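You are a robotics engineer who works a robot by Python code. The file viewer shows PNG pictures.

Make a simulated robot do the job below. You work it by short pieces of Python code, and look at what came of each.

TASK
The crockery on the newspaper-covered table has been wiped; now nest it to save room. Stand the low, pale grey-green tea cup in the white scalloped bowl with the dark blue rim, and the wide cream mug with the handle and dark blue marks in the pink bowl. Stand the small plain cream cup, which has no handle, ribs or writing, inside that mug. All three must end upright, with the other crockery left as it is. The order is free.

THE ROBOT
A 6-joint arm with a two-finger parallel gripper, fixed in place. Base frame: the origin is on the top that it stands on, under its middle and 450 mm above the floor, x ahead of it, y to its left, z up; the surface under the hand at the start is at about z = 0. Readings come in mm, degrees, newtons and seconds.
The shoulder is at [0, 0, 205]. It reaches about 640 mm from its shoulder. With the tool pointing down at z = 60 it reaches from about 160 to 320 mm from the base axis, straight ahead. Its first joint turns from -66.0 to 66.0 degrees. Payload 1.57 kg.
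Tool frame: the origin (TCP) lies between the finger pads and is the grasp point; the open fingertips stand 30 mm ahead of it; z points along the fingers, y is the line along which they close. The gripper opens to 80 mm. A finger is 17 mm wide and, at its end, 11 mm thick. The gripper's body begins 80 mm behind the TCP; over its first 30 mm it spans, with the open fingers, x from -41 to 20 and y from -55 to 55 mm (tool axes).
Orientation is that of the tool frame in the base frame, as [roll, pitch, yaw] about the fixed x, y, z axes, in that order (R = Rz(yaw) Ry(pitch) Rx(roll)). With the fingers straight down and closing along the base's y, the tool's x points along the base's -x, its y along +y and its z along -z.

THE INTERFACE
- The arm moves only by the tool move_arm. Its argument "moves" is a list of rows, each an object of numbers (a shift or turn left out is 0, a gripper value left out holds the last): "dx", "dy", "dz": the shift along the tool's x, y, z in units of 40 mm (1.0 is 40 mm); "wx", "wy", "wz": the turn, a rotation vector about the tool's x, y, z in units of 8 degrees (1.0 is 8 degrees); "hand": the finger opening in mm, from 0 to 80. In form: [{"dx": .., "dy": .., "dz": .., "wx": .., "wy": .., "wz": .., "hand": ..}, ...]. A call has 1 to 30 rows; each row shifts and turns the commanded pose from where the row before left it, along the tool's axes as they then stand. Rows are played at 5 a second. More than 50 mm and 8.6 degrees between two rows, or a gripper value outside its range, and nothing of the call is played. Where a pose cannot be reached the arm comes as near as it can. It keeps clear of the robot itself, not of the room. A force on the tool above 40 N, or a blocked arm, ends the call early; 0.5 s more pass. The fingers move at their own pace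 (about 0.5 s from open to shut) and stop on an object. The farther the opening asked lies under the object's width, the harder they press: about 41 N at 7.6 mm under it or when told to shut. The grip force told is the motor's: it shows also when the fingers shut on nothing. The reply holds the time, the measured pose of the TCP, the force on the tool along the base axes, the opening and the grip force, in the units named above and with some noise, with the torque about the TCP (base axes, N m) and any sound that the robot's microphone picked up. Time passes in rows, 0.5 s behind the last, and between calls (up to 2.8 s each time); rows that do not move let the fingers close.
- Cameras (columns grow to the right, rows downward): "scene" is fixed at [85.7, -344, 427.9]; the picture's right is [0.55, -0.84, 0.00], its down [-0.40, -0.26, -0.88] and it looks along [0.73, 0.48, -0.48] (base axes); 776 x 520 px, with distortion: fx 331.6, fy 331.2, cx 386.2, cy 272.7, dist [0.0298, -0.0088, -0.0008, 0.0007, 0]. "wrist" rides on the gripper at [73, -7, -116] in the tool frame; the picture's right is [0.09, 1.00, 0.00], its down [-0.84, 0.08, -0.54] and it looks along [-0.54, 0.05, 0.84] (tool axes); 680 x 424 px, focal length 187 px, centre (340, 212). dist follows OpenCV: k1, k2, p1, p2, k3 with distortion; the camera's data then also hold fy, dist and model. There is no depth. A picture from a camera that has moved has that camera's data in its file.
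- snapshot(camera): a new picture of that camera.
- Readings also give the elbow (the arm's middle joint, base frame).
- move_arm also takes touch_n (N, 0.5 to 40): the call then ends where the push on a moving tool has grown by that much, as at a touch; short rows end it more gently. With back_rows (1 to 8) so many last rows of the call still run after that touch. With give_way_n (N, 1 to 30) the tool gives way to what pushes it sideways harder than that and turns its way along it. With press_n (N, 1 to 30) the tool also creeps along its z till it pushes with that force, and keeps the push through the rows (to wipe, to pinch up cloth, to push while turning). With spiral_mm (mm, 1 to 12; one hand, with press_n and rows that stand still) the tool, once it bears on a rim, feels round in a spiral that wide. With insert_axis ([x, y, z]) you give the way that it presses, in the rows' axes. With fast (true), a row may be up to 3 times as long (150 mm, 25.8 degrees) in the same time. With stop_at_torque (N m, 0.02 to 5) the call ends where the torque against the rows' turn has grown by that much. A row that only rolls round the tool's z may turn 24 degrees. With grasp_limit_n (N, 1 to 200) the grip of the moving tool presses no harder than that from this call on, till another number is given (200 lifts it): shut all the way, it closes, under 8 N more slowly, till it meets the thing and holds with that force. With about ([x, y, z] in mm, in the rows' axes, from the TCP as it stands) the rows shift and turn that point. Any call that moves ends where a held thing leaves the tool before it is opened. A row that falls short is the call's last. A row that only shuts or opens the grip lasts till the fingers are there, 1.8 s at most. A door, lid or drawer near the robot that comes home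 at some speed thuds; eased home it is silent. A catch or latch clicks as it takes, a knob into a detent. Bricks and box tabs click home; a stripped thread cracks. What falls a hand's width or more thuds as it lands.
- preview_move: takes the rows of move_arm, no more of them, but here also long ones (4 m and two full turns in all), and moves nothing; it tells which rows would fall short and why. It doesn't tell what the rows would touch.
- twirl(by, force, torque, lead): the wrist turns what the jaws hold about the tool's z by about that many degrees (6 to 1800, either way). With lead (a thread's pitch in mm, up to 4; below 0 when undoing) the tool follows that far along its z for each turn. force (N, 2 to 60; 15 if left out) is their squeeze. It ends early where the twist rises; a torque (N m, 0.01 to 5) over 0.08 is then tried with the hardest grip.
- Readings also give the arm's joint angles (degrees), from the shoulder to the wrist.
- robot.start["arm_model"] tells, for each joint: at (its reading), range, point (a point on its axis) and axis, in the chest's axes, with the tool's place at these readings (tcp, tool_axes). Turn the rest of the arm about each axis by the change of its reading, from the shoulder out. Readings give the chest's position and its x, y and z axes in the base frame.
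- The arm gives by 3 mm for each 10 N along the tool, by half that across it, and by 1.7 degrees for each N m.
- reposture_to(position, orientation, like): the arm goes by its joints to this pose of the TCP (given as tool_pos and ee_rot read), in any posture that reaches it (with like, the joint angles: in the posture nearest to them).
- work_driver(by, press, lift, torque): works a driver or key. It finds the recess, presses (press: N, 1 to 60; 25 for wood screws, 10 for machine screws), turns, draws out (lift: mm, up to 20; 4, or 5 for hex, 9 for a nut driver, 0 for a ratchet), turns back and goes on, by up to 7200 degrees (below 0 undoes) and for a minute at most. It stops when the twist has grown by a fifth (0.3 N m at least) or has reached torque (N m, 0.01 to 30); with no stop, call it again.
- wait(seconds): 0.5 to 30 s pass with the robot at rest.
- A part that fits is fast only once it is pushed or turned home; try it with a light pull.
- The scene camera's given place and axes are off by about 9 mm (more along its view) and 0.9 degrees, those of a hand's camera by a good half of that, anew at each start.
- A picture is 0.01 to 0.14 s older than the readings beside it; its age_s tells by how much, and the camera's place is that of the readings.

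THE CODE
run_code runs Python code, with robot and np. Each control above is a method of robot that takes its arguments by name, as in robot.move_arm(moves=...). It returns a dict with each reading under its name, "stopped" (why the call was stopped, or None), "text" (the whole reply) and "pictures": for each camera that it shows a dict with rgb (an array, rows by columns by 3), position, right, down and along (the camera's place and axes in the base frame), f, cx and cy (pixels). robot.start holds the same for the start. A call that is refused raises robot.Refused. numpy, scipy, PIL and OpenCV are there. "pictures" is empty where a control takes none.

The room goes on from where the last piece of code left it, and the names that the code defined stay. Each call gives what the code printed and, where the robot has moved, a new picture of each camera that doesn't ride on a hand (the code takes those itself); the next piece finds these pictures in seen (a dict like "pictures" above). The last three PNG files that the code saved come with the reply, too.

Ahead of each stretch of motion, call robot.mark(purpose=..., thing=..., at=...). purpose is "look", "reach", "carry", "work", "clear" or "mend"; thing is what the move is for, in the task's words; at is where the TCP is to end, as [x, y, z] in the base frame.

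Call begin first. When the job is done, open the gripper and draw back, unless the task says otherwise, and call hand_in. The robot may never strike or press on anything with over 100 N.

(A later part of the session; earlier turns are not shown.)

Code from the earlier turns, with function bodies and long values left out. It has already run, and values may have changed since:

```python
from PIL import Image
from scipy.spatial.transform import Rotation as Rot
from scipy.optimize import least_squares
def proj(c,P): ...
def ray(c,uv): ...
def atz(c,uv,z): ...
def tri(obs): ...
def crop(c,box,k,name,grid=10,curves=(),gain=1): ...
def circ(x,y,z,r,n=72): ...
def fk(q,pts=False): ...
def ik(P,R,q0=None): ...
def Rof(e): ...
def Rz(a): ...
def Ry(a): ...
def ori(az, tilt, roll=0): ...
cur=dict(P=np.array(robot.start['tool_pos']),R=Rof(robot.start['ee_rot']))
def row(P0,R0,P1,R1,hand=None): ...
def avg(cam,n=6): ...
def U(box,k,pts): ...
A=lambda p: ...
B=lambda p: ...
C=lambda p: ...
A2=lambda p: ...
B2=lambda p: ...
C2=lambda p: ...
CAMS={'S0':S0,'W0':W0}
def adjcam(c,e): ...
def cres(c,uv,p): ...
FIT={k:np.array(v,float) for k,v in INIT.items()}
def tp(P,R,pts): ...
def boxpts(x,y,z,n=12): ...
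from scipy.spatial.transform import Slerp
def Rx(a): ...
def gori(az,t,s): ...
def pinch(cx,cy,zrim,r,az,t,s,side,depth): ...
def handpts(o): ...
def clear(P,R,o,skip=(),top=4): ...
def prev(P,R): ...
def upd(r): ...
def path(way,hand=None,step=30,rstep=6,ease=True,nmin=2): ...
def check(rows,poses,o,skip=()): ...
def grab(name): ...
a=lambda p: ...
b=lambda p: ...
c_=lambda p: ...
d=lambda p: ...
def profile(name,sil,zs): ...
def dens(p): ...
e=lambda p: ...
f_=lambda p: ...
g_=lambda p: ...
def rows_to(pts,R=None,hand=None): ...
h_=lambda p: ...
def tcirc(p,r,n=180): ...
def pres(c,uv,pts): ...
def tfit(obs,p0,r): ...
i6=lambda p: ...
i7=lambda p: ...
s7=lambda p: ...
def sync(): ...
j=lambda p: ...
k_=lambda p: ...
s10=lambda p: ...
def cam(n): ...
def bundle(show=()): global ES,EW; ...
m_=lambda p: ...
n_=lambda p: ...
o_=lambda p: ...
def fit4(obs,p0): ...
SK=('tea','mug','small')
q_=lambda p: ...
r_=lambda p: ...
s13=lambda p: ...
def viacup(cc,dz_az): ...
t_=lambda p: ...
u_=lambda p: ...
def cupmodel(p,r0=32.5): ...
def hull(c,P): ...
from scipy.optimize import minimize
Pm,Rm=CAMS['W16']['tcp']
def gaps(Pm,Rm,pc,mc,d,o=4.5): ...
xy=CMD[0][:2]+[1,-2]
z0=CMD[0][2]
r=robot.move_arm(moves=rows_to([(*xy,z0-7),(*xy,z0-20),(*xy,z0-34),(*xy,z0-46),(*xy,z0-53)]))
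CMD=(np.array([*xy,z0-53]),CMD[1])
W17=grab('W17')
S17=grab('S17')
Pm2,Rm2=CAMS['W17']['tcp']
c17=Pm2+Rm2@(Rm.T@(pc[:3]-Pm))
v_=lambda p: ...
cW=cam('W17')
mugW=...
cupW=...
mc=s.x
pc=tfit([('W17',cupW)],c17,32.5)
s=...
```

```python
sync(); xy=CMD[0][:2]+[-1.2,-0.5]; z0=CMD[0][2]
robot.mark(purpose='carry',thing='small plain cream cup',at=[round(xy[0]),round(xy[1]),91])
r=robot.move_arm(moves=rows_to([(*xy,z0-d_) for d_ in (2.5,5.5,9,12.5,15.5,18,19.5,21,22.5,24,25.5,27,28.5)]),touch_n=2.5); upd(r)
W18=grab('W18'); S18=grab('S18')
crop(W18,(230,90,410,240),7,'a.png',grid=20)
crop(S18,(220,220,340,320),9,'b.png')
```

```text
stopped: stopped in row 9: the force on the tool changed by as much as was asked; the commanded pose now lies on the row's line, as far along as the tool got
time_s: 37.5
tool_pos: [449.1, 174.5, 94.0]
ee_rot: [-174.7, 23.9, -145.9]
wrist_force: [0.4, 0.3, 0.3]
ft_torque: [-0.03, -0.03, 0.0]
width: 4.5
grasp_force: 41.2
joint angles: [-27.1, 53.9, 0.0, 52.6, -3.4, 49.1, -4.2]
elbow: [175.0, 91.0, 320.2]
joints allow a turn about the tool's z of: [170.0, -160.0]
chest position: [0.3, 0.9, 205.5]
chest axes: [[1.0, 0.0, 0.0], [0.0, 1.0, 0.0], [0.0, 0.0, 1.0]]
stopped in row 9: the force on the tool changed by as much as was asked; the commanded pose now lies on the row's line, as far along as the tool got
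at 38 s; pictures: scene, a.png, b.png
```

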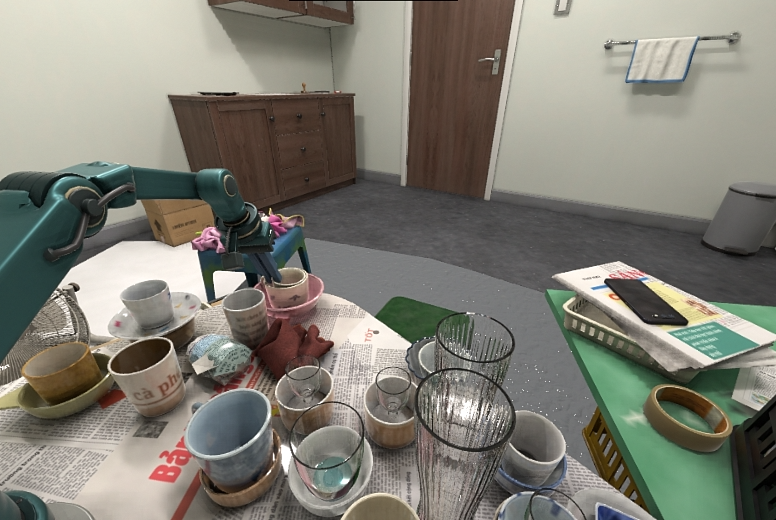

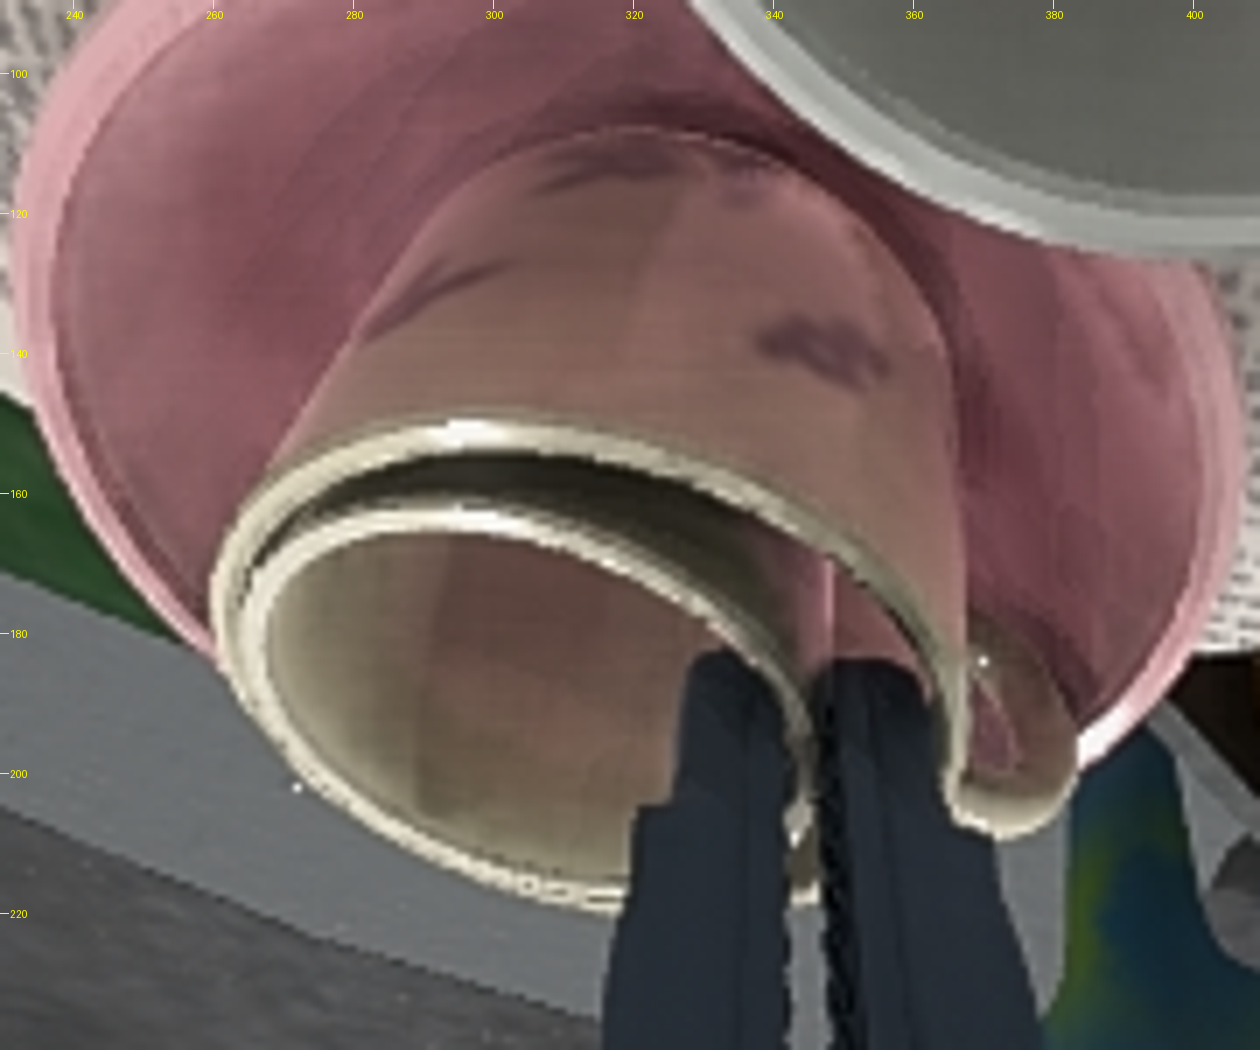

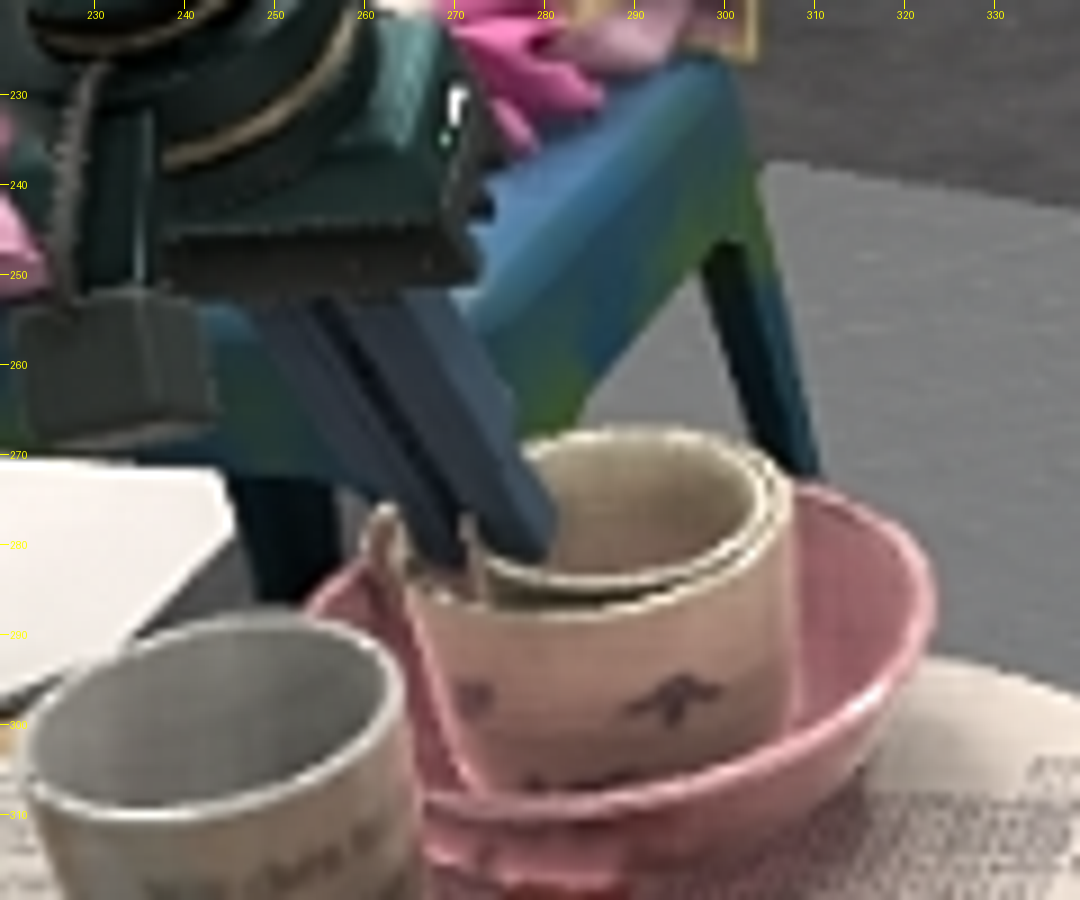

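```python
robot.mark(purpose='clear',thing='small plain cream cup',at=cur['P'].round().tolist())
upd(robot.move_arm(moves=[dict(dy=-1.5/40,hand=8.5)]))
W19=grab('W19'); S19=grab('S19')
crop(W19,(230,90,410,240),7,'a.png',grid=20)
crop(S19,(220,220,340,320),9,'b.png')
```

```text
stopped: None
time_s: 38.2
tool_pos: [448.0, 173.4, 95.1]
ee_rot: [-174.7, 23.9, -145.9]
wrist_force: [-1.7, 0.5, 0.3]
ft_torque: [0.01, 0.02, 0.01]
width: 8.7
grasp_force: 1.2
joint angles: [-27.0, 54.0, 0.0, 52.4, -3.3, 49.2, -4.4]
elbow: [177.2, 91.0, 320.1]
joints allow a turn about the tool's z of: [170.0, -160.0]
chest position: [0.3, 0.9, 205.5]
chest axes: [[1.0, 0.0, 0.0], [0.0, 1.0, 0.0], [0.0, 0.0, 1.0]]
at 38 s; pictures: scene, a.png, b.png
```

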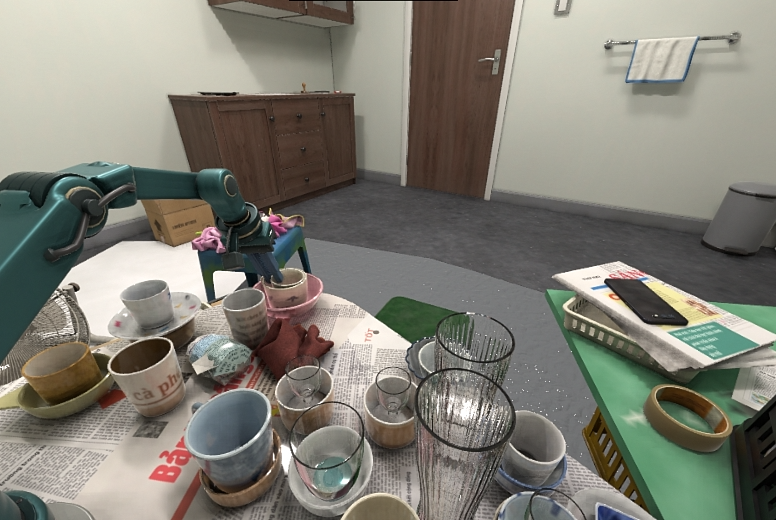

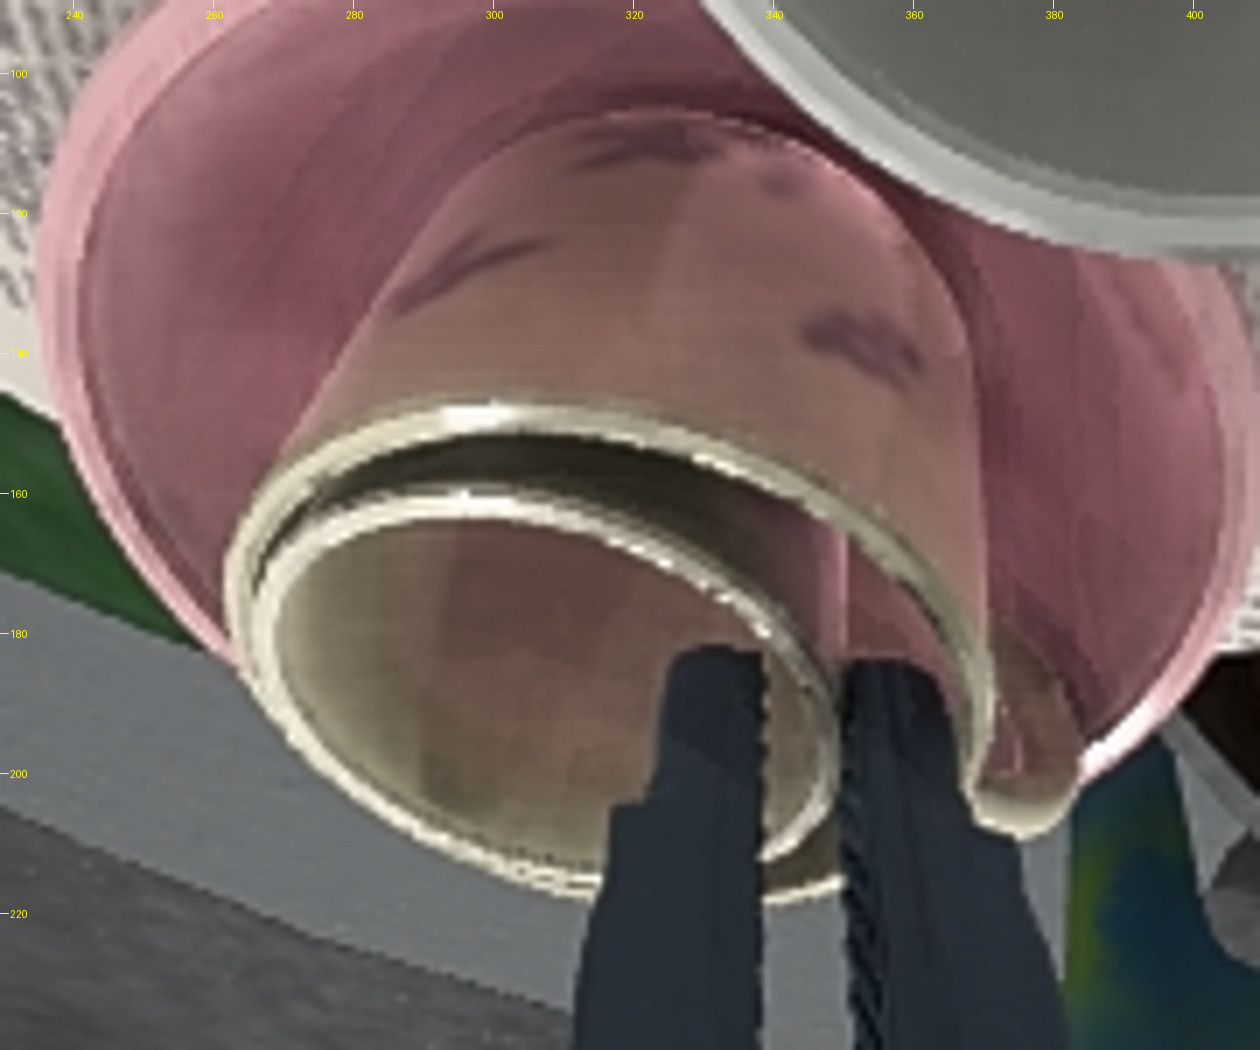

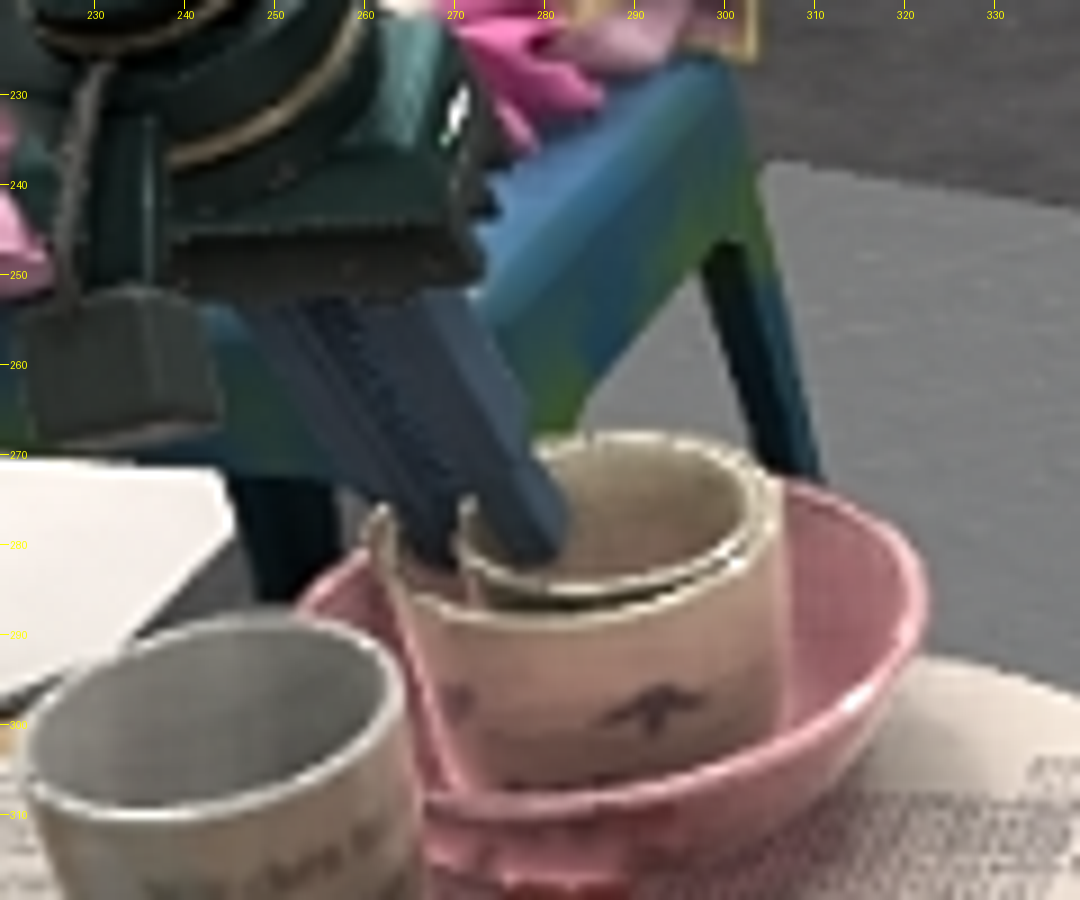

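```python
cur['P']=np.array([449.3,174.0,94.0]); cur['R']=CMD[1].copy(); P0,R0=cur['P'].copy(),cur['R'].copy()
w=Rz(32)@np.array([0,np.sin(np.radians(5.5)),np.cos(np.radians(5.5))])
robot.mark(purpose='clear',thing='small plain cream cup',at=(P0+w*30).round().tolist())
upd(robot.move_arm(moves=rows_to([P0+w*d_ for d_ in (3,8,14,21,30)]))); CMD=(P0+w*30,R0)
W20=grab('W20'); S20=grab('S20')
crop(W20,(230,70,410,220),7,'a.png',grid=20)
crop(S20,(220,220,340,320),9,'b.png')
```

```text
stopped: None
time_s: 39.7
tool_pos: [448.3, 175.8, 126.1]
ee_rot: [-174.5, 24.1, -145.9]
wrist_force: [0.3, 0.5, -0.9]
ft_torque: [0.0, 0.0, -0.02]
width: 8.6
grasp_force: 0.0
joint angles: [-27.3, 53.0, 0.0, 45.2, -3.1, 57.4, -4.6]
elbow: [173.0, 88.2, 321.6]
joints allow a turn about the tool's z of: [170.0, -160.0]
chest position: [0.3, 0.9, 205.5]
chest axes: [[1.0, 0.0, 0.0], [0.0, 1.0, 0.0], [0.0, 0.0, 1.0]]
at 40 s; pictures: scene, a.png, b.png
```

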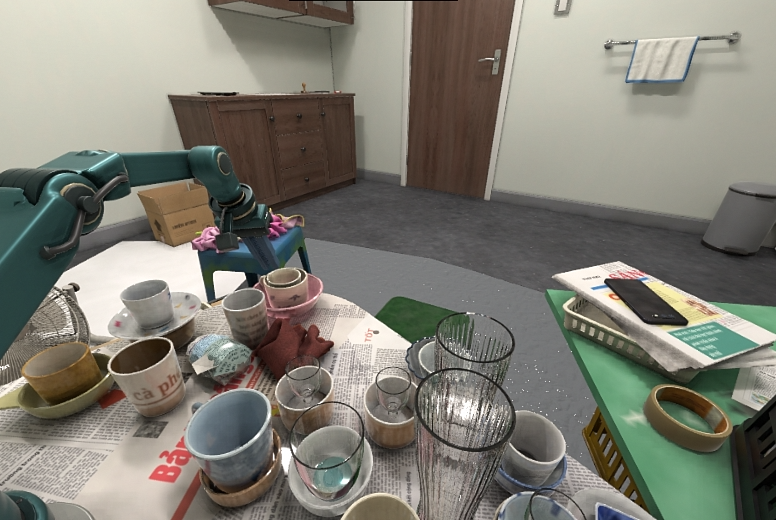

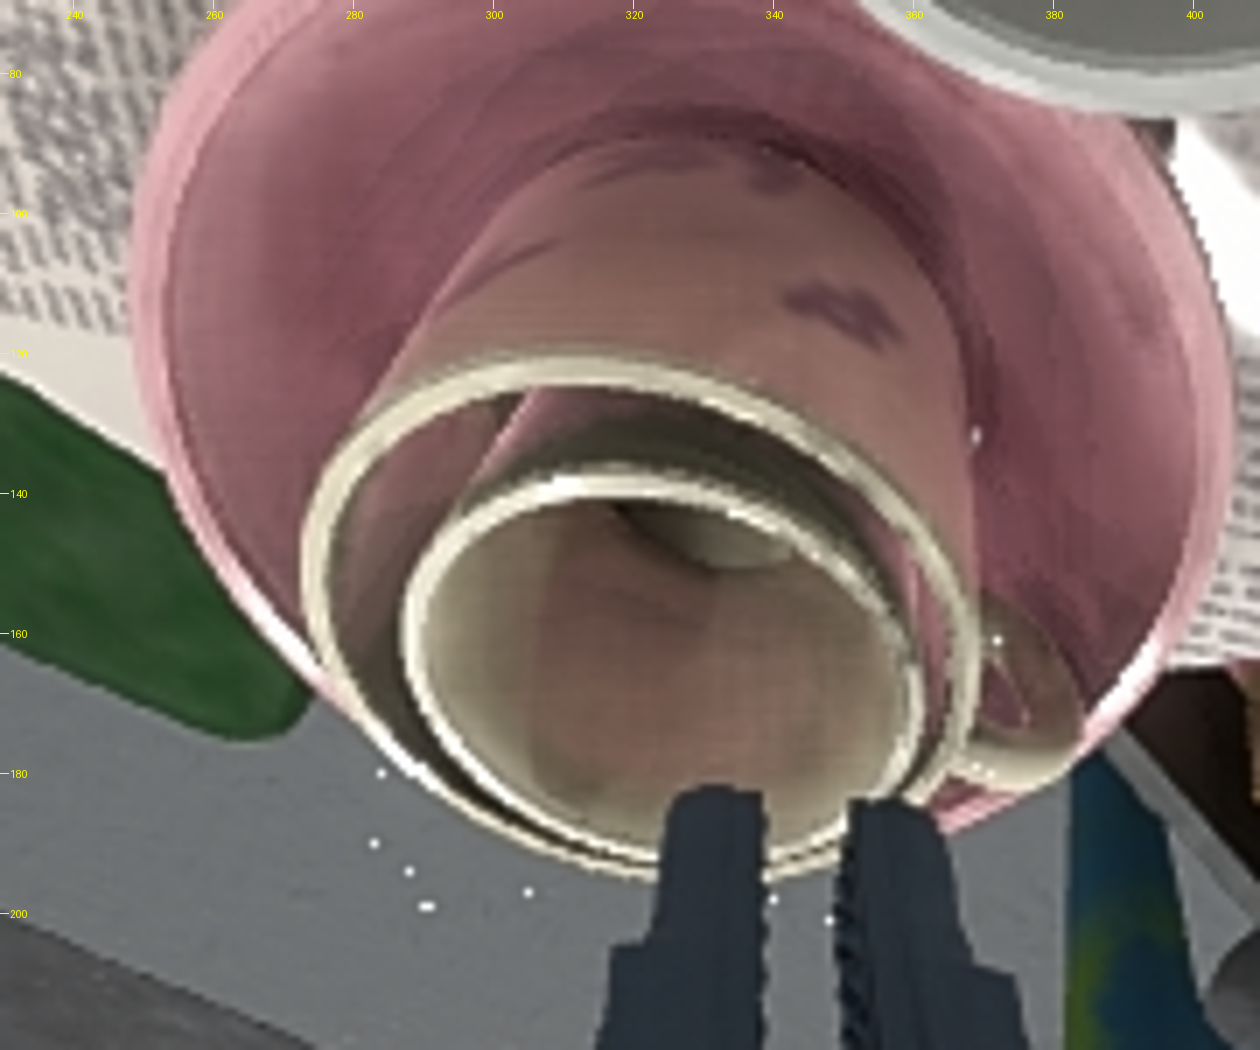

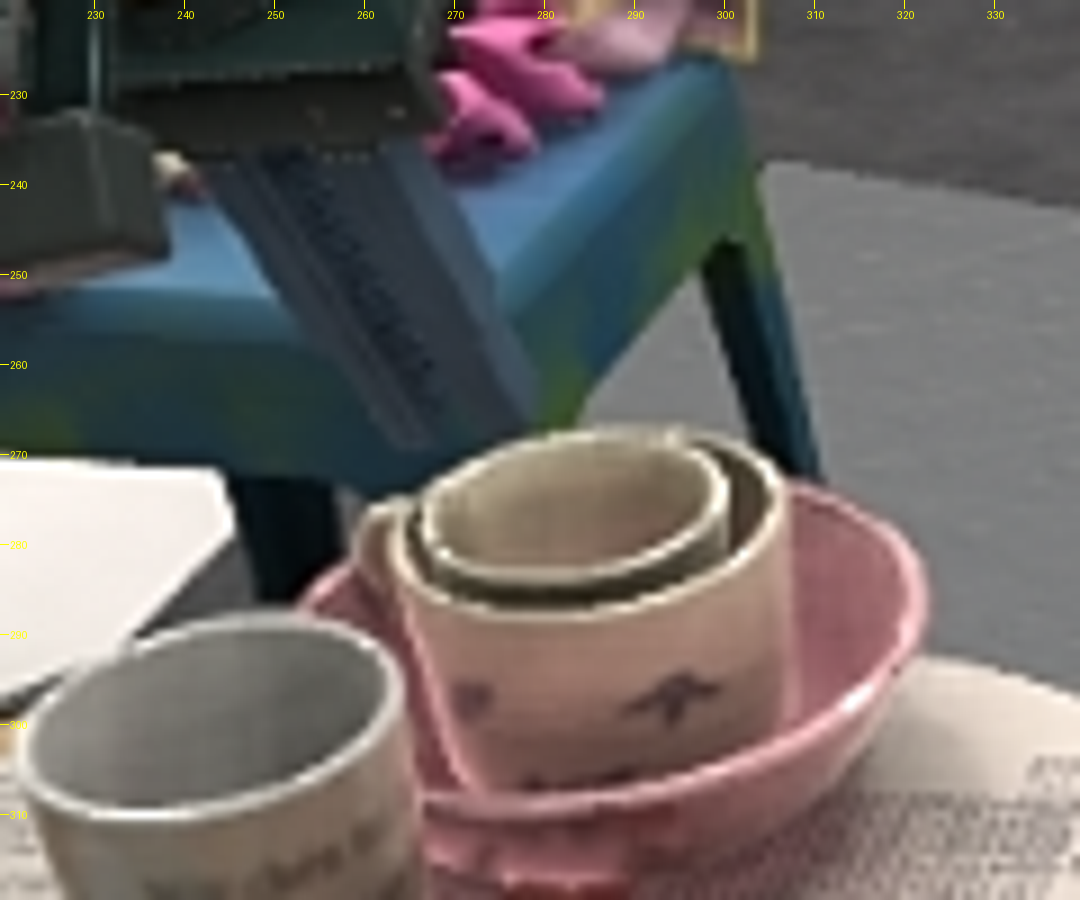

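```python
sync(); P0,R0=cur['P'].copy(),cur['R'].copy()
Pe=np.array([350,135,225.]); Re=gori(24,12,0); sl=Slerp([0,1],Rot.from_matrix([R0,Re]))
rows,poses=path([(P0+[-22,-8,42],sl(.2).as_matrix()),(Pe,Re)],hand=80,step=28)
rows[0]['hand']=8.5
check(rows,poses,80,SK)
robot.mark(purpose='clear',thing='small plain cream cup',at=Pe.round().tolist())
upd(robot.move_arm(moves=rows))
W21=grab('W21'); S21=grab('S21')
Image.fromarray(W21['rgb']).resize((1360,848),Image.LANCZOS).save('a.png')
both=np.concatenate([CAMS['S0']['rgb'][250:520,0:620],S21['rgb'][250:520,0:620]],0)
Image.fromarray(both).resize((1240,1080),Image.LANCZOS).save('b.png')
w_=lambda p:U((230,70),7,p); x_=lambda p:U((220,220),9,p)
print('mug'); tfit([('W20',w_([(313,570),(330,495),(390,420),(480,378),(580,368),(690,387),(800,438),(890,515),(950,610),(965,690),(940,775),(800,868),(640,876),(520,842),(410,770),(335,665)])),('S20',x_([(400,545),(420,500),(460,593),(560,611),(660,596),(750,552),(783,500),(750,452)]))],(469,159,77),42.4)
print('small'); tfit([('W20',w_([(413,630),(440,550),(510,502),(600,484),(700,497),(800,550),(880,625),(913,700),(895,775),(810,848),(640,860),(540,820),(460,750)])),('S20',x_([(428,525),(460,475),(540,442),(640,435),(705,460),(720,495),(670,545),(560,574),(470,563)]))],(469,162,78),32.5)
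```

```text
7 rows; every row is in reach
least clearance [(32, 'fing', 'mug2', 0), (50, 'fing', 'mug2', 1), (66, 'fing', 'pat', 2)]
stopped: None
time_s: 41.6
tool_pos: [351.8, 132.0, 226.8]
ee_rot: [179.9, 12.1, -155.8]
wrist_force: [-0.2, -0.5, 0.9]
ft_torque: [-0.01, 0.03, -0.02]
width: 79.5
grasp_force: 0.0
joint angles: [-27.1, 32.7, 0.0, 48.8, -0.5, 86.5, 2.9]
elbow: [127.6, 64.9, 386.8]
joints allow a turn about the tool's z of: [170.0, -170.0]
chest position: [0.3, 0.9, 205.5]
chest axes: [[1.0, 0.0, 0.0], [0.0, 1.0, 0.0], [0.0, 0.0, 1.0]]
mug
centre [469.3 157.9  77.7] tilt xy [0.9 1.2] rms 0.41
small
centre [467.8 161.2  81.4] tilt xy [1.3 1.4] rms 0.32
at 42 s; pictures: scene, a.png, b.png
```

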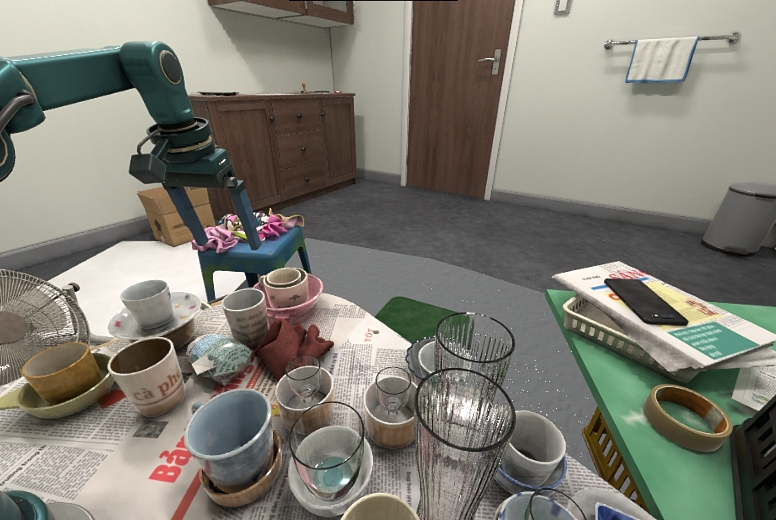

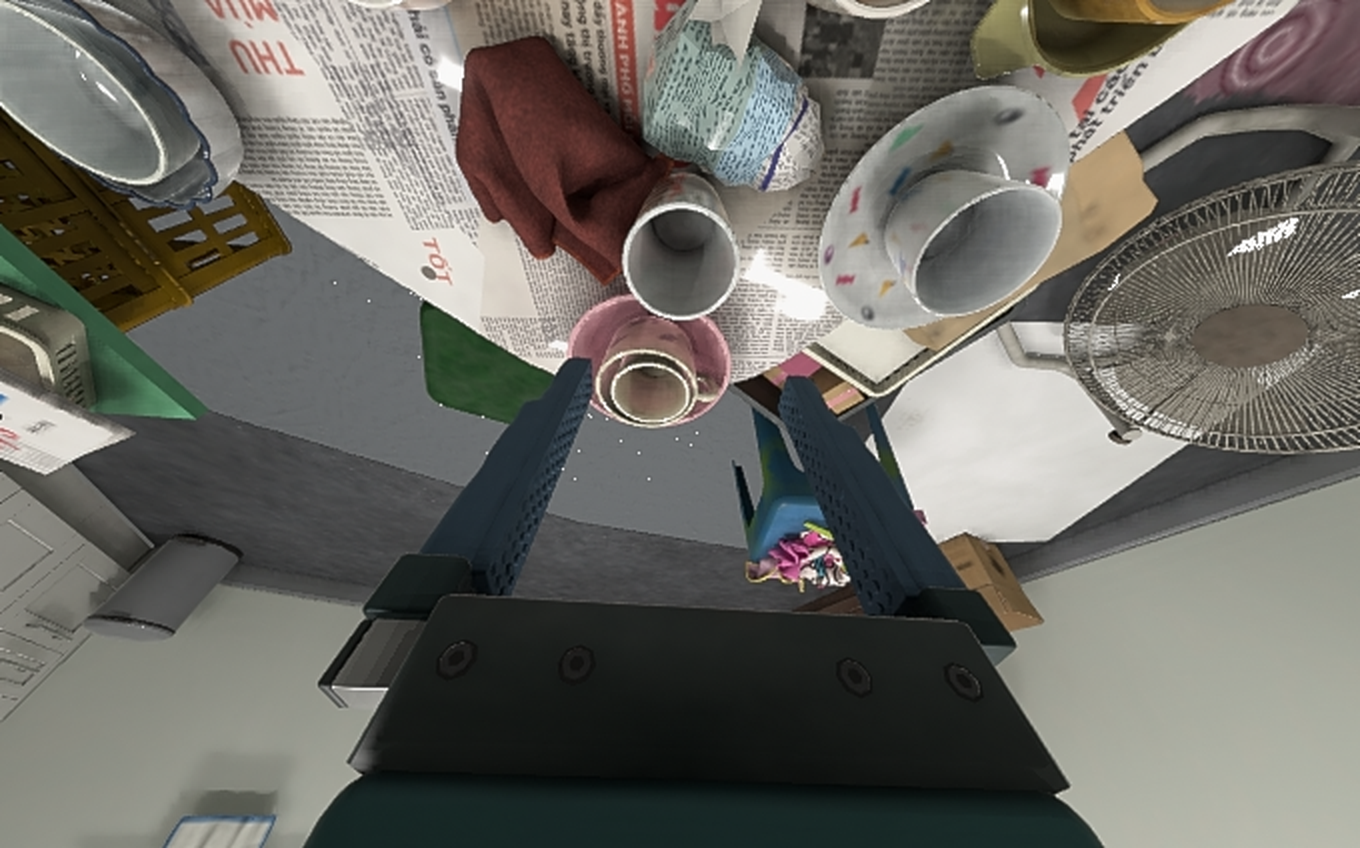

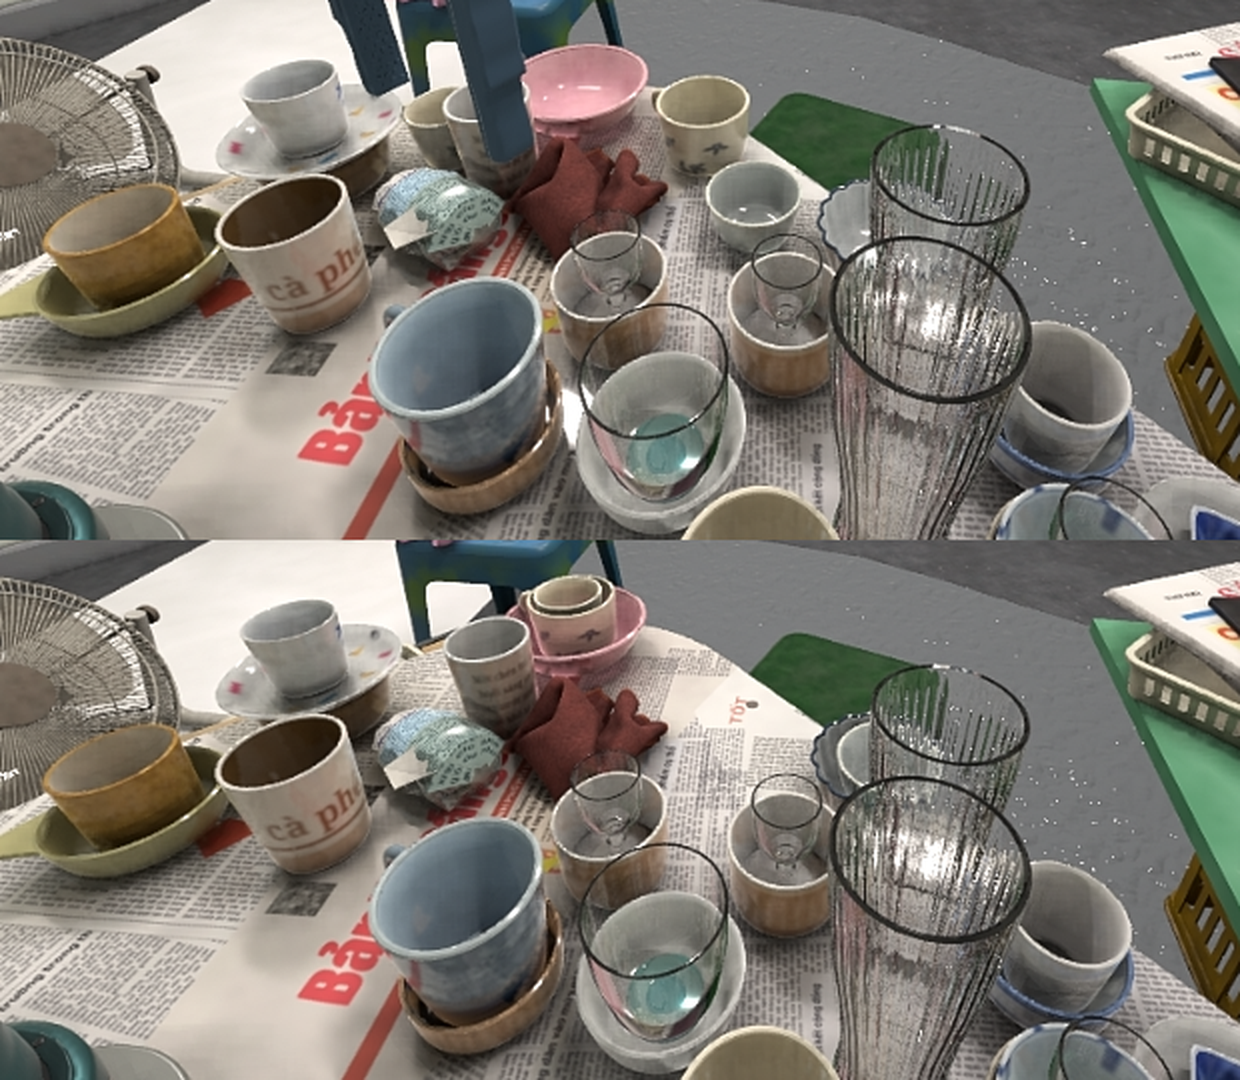

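Request:
hand_in()

```text
Handed in.
```

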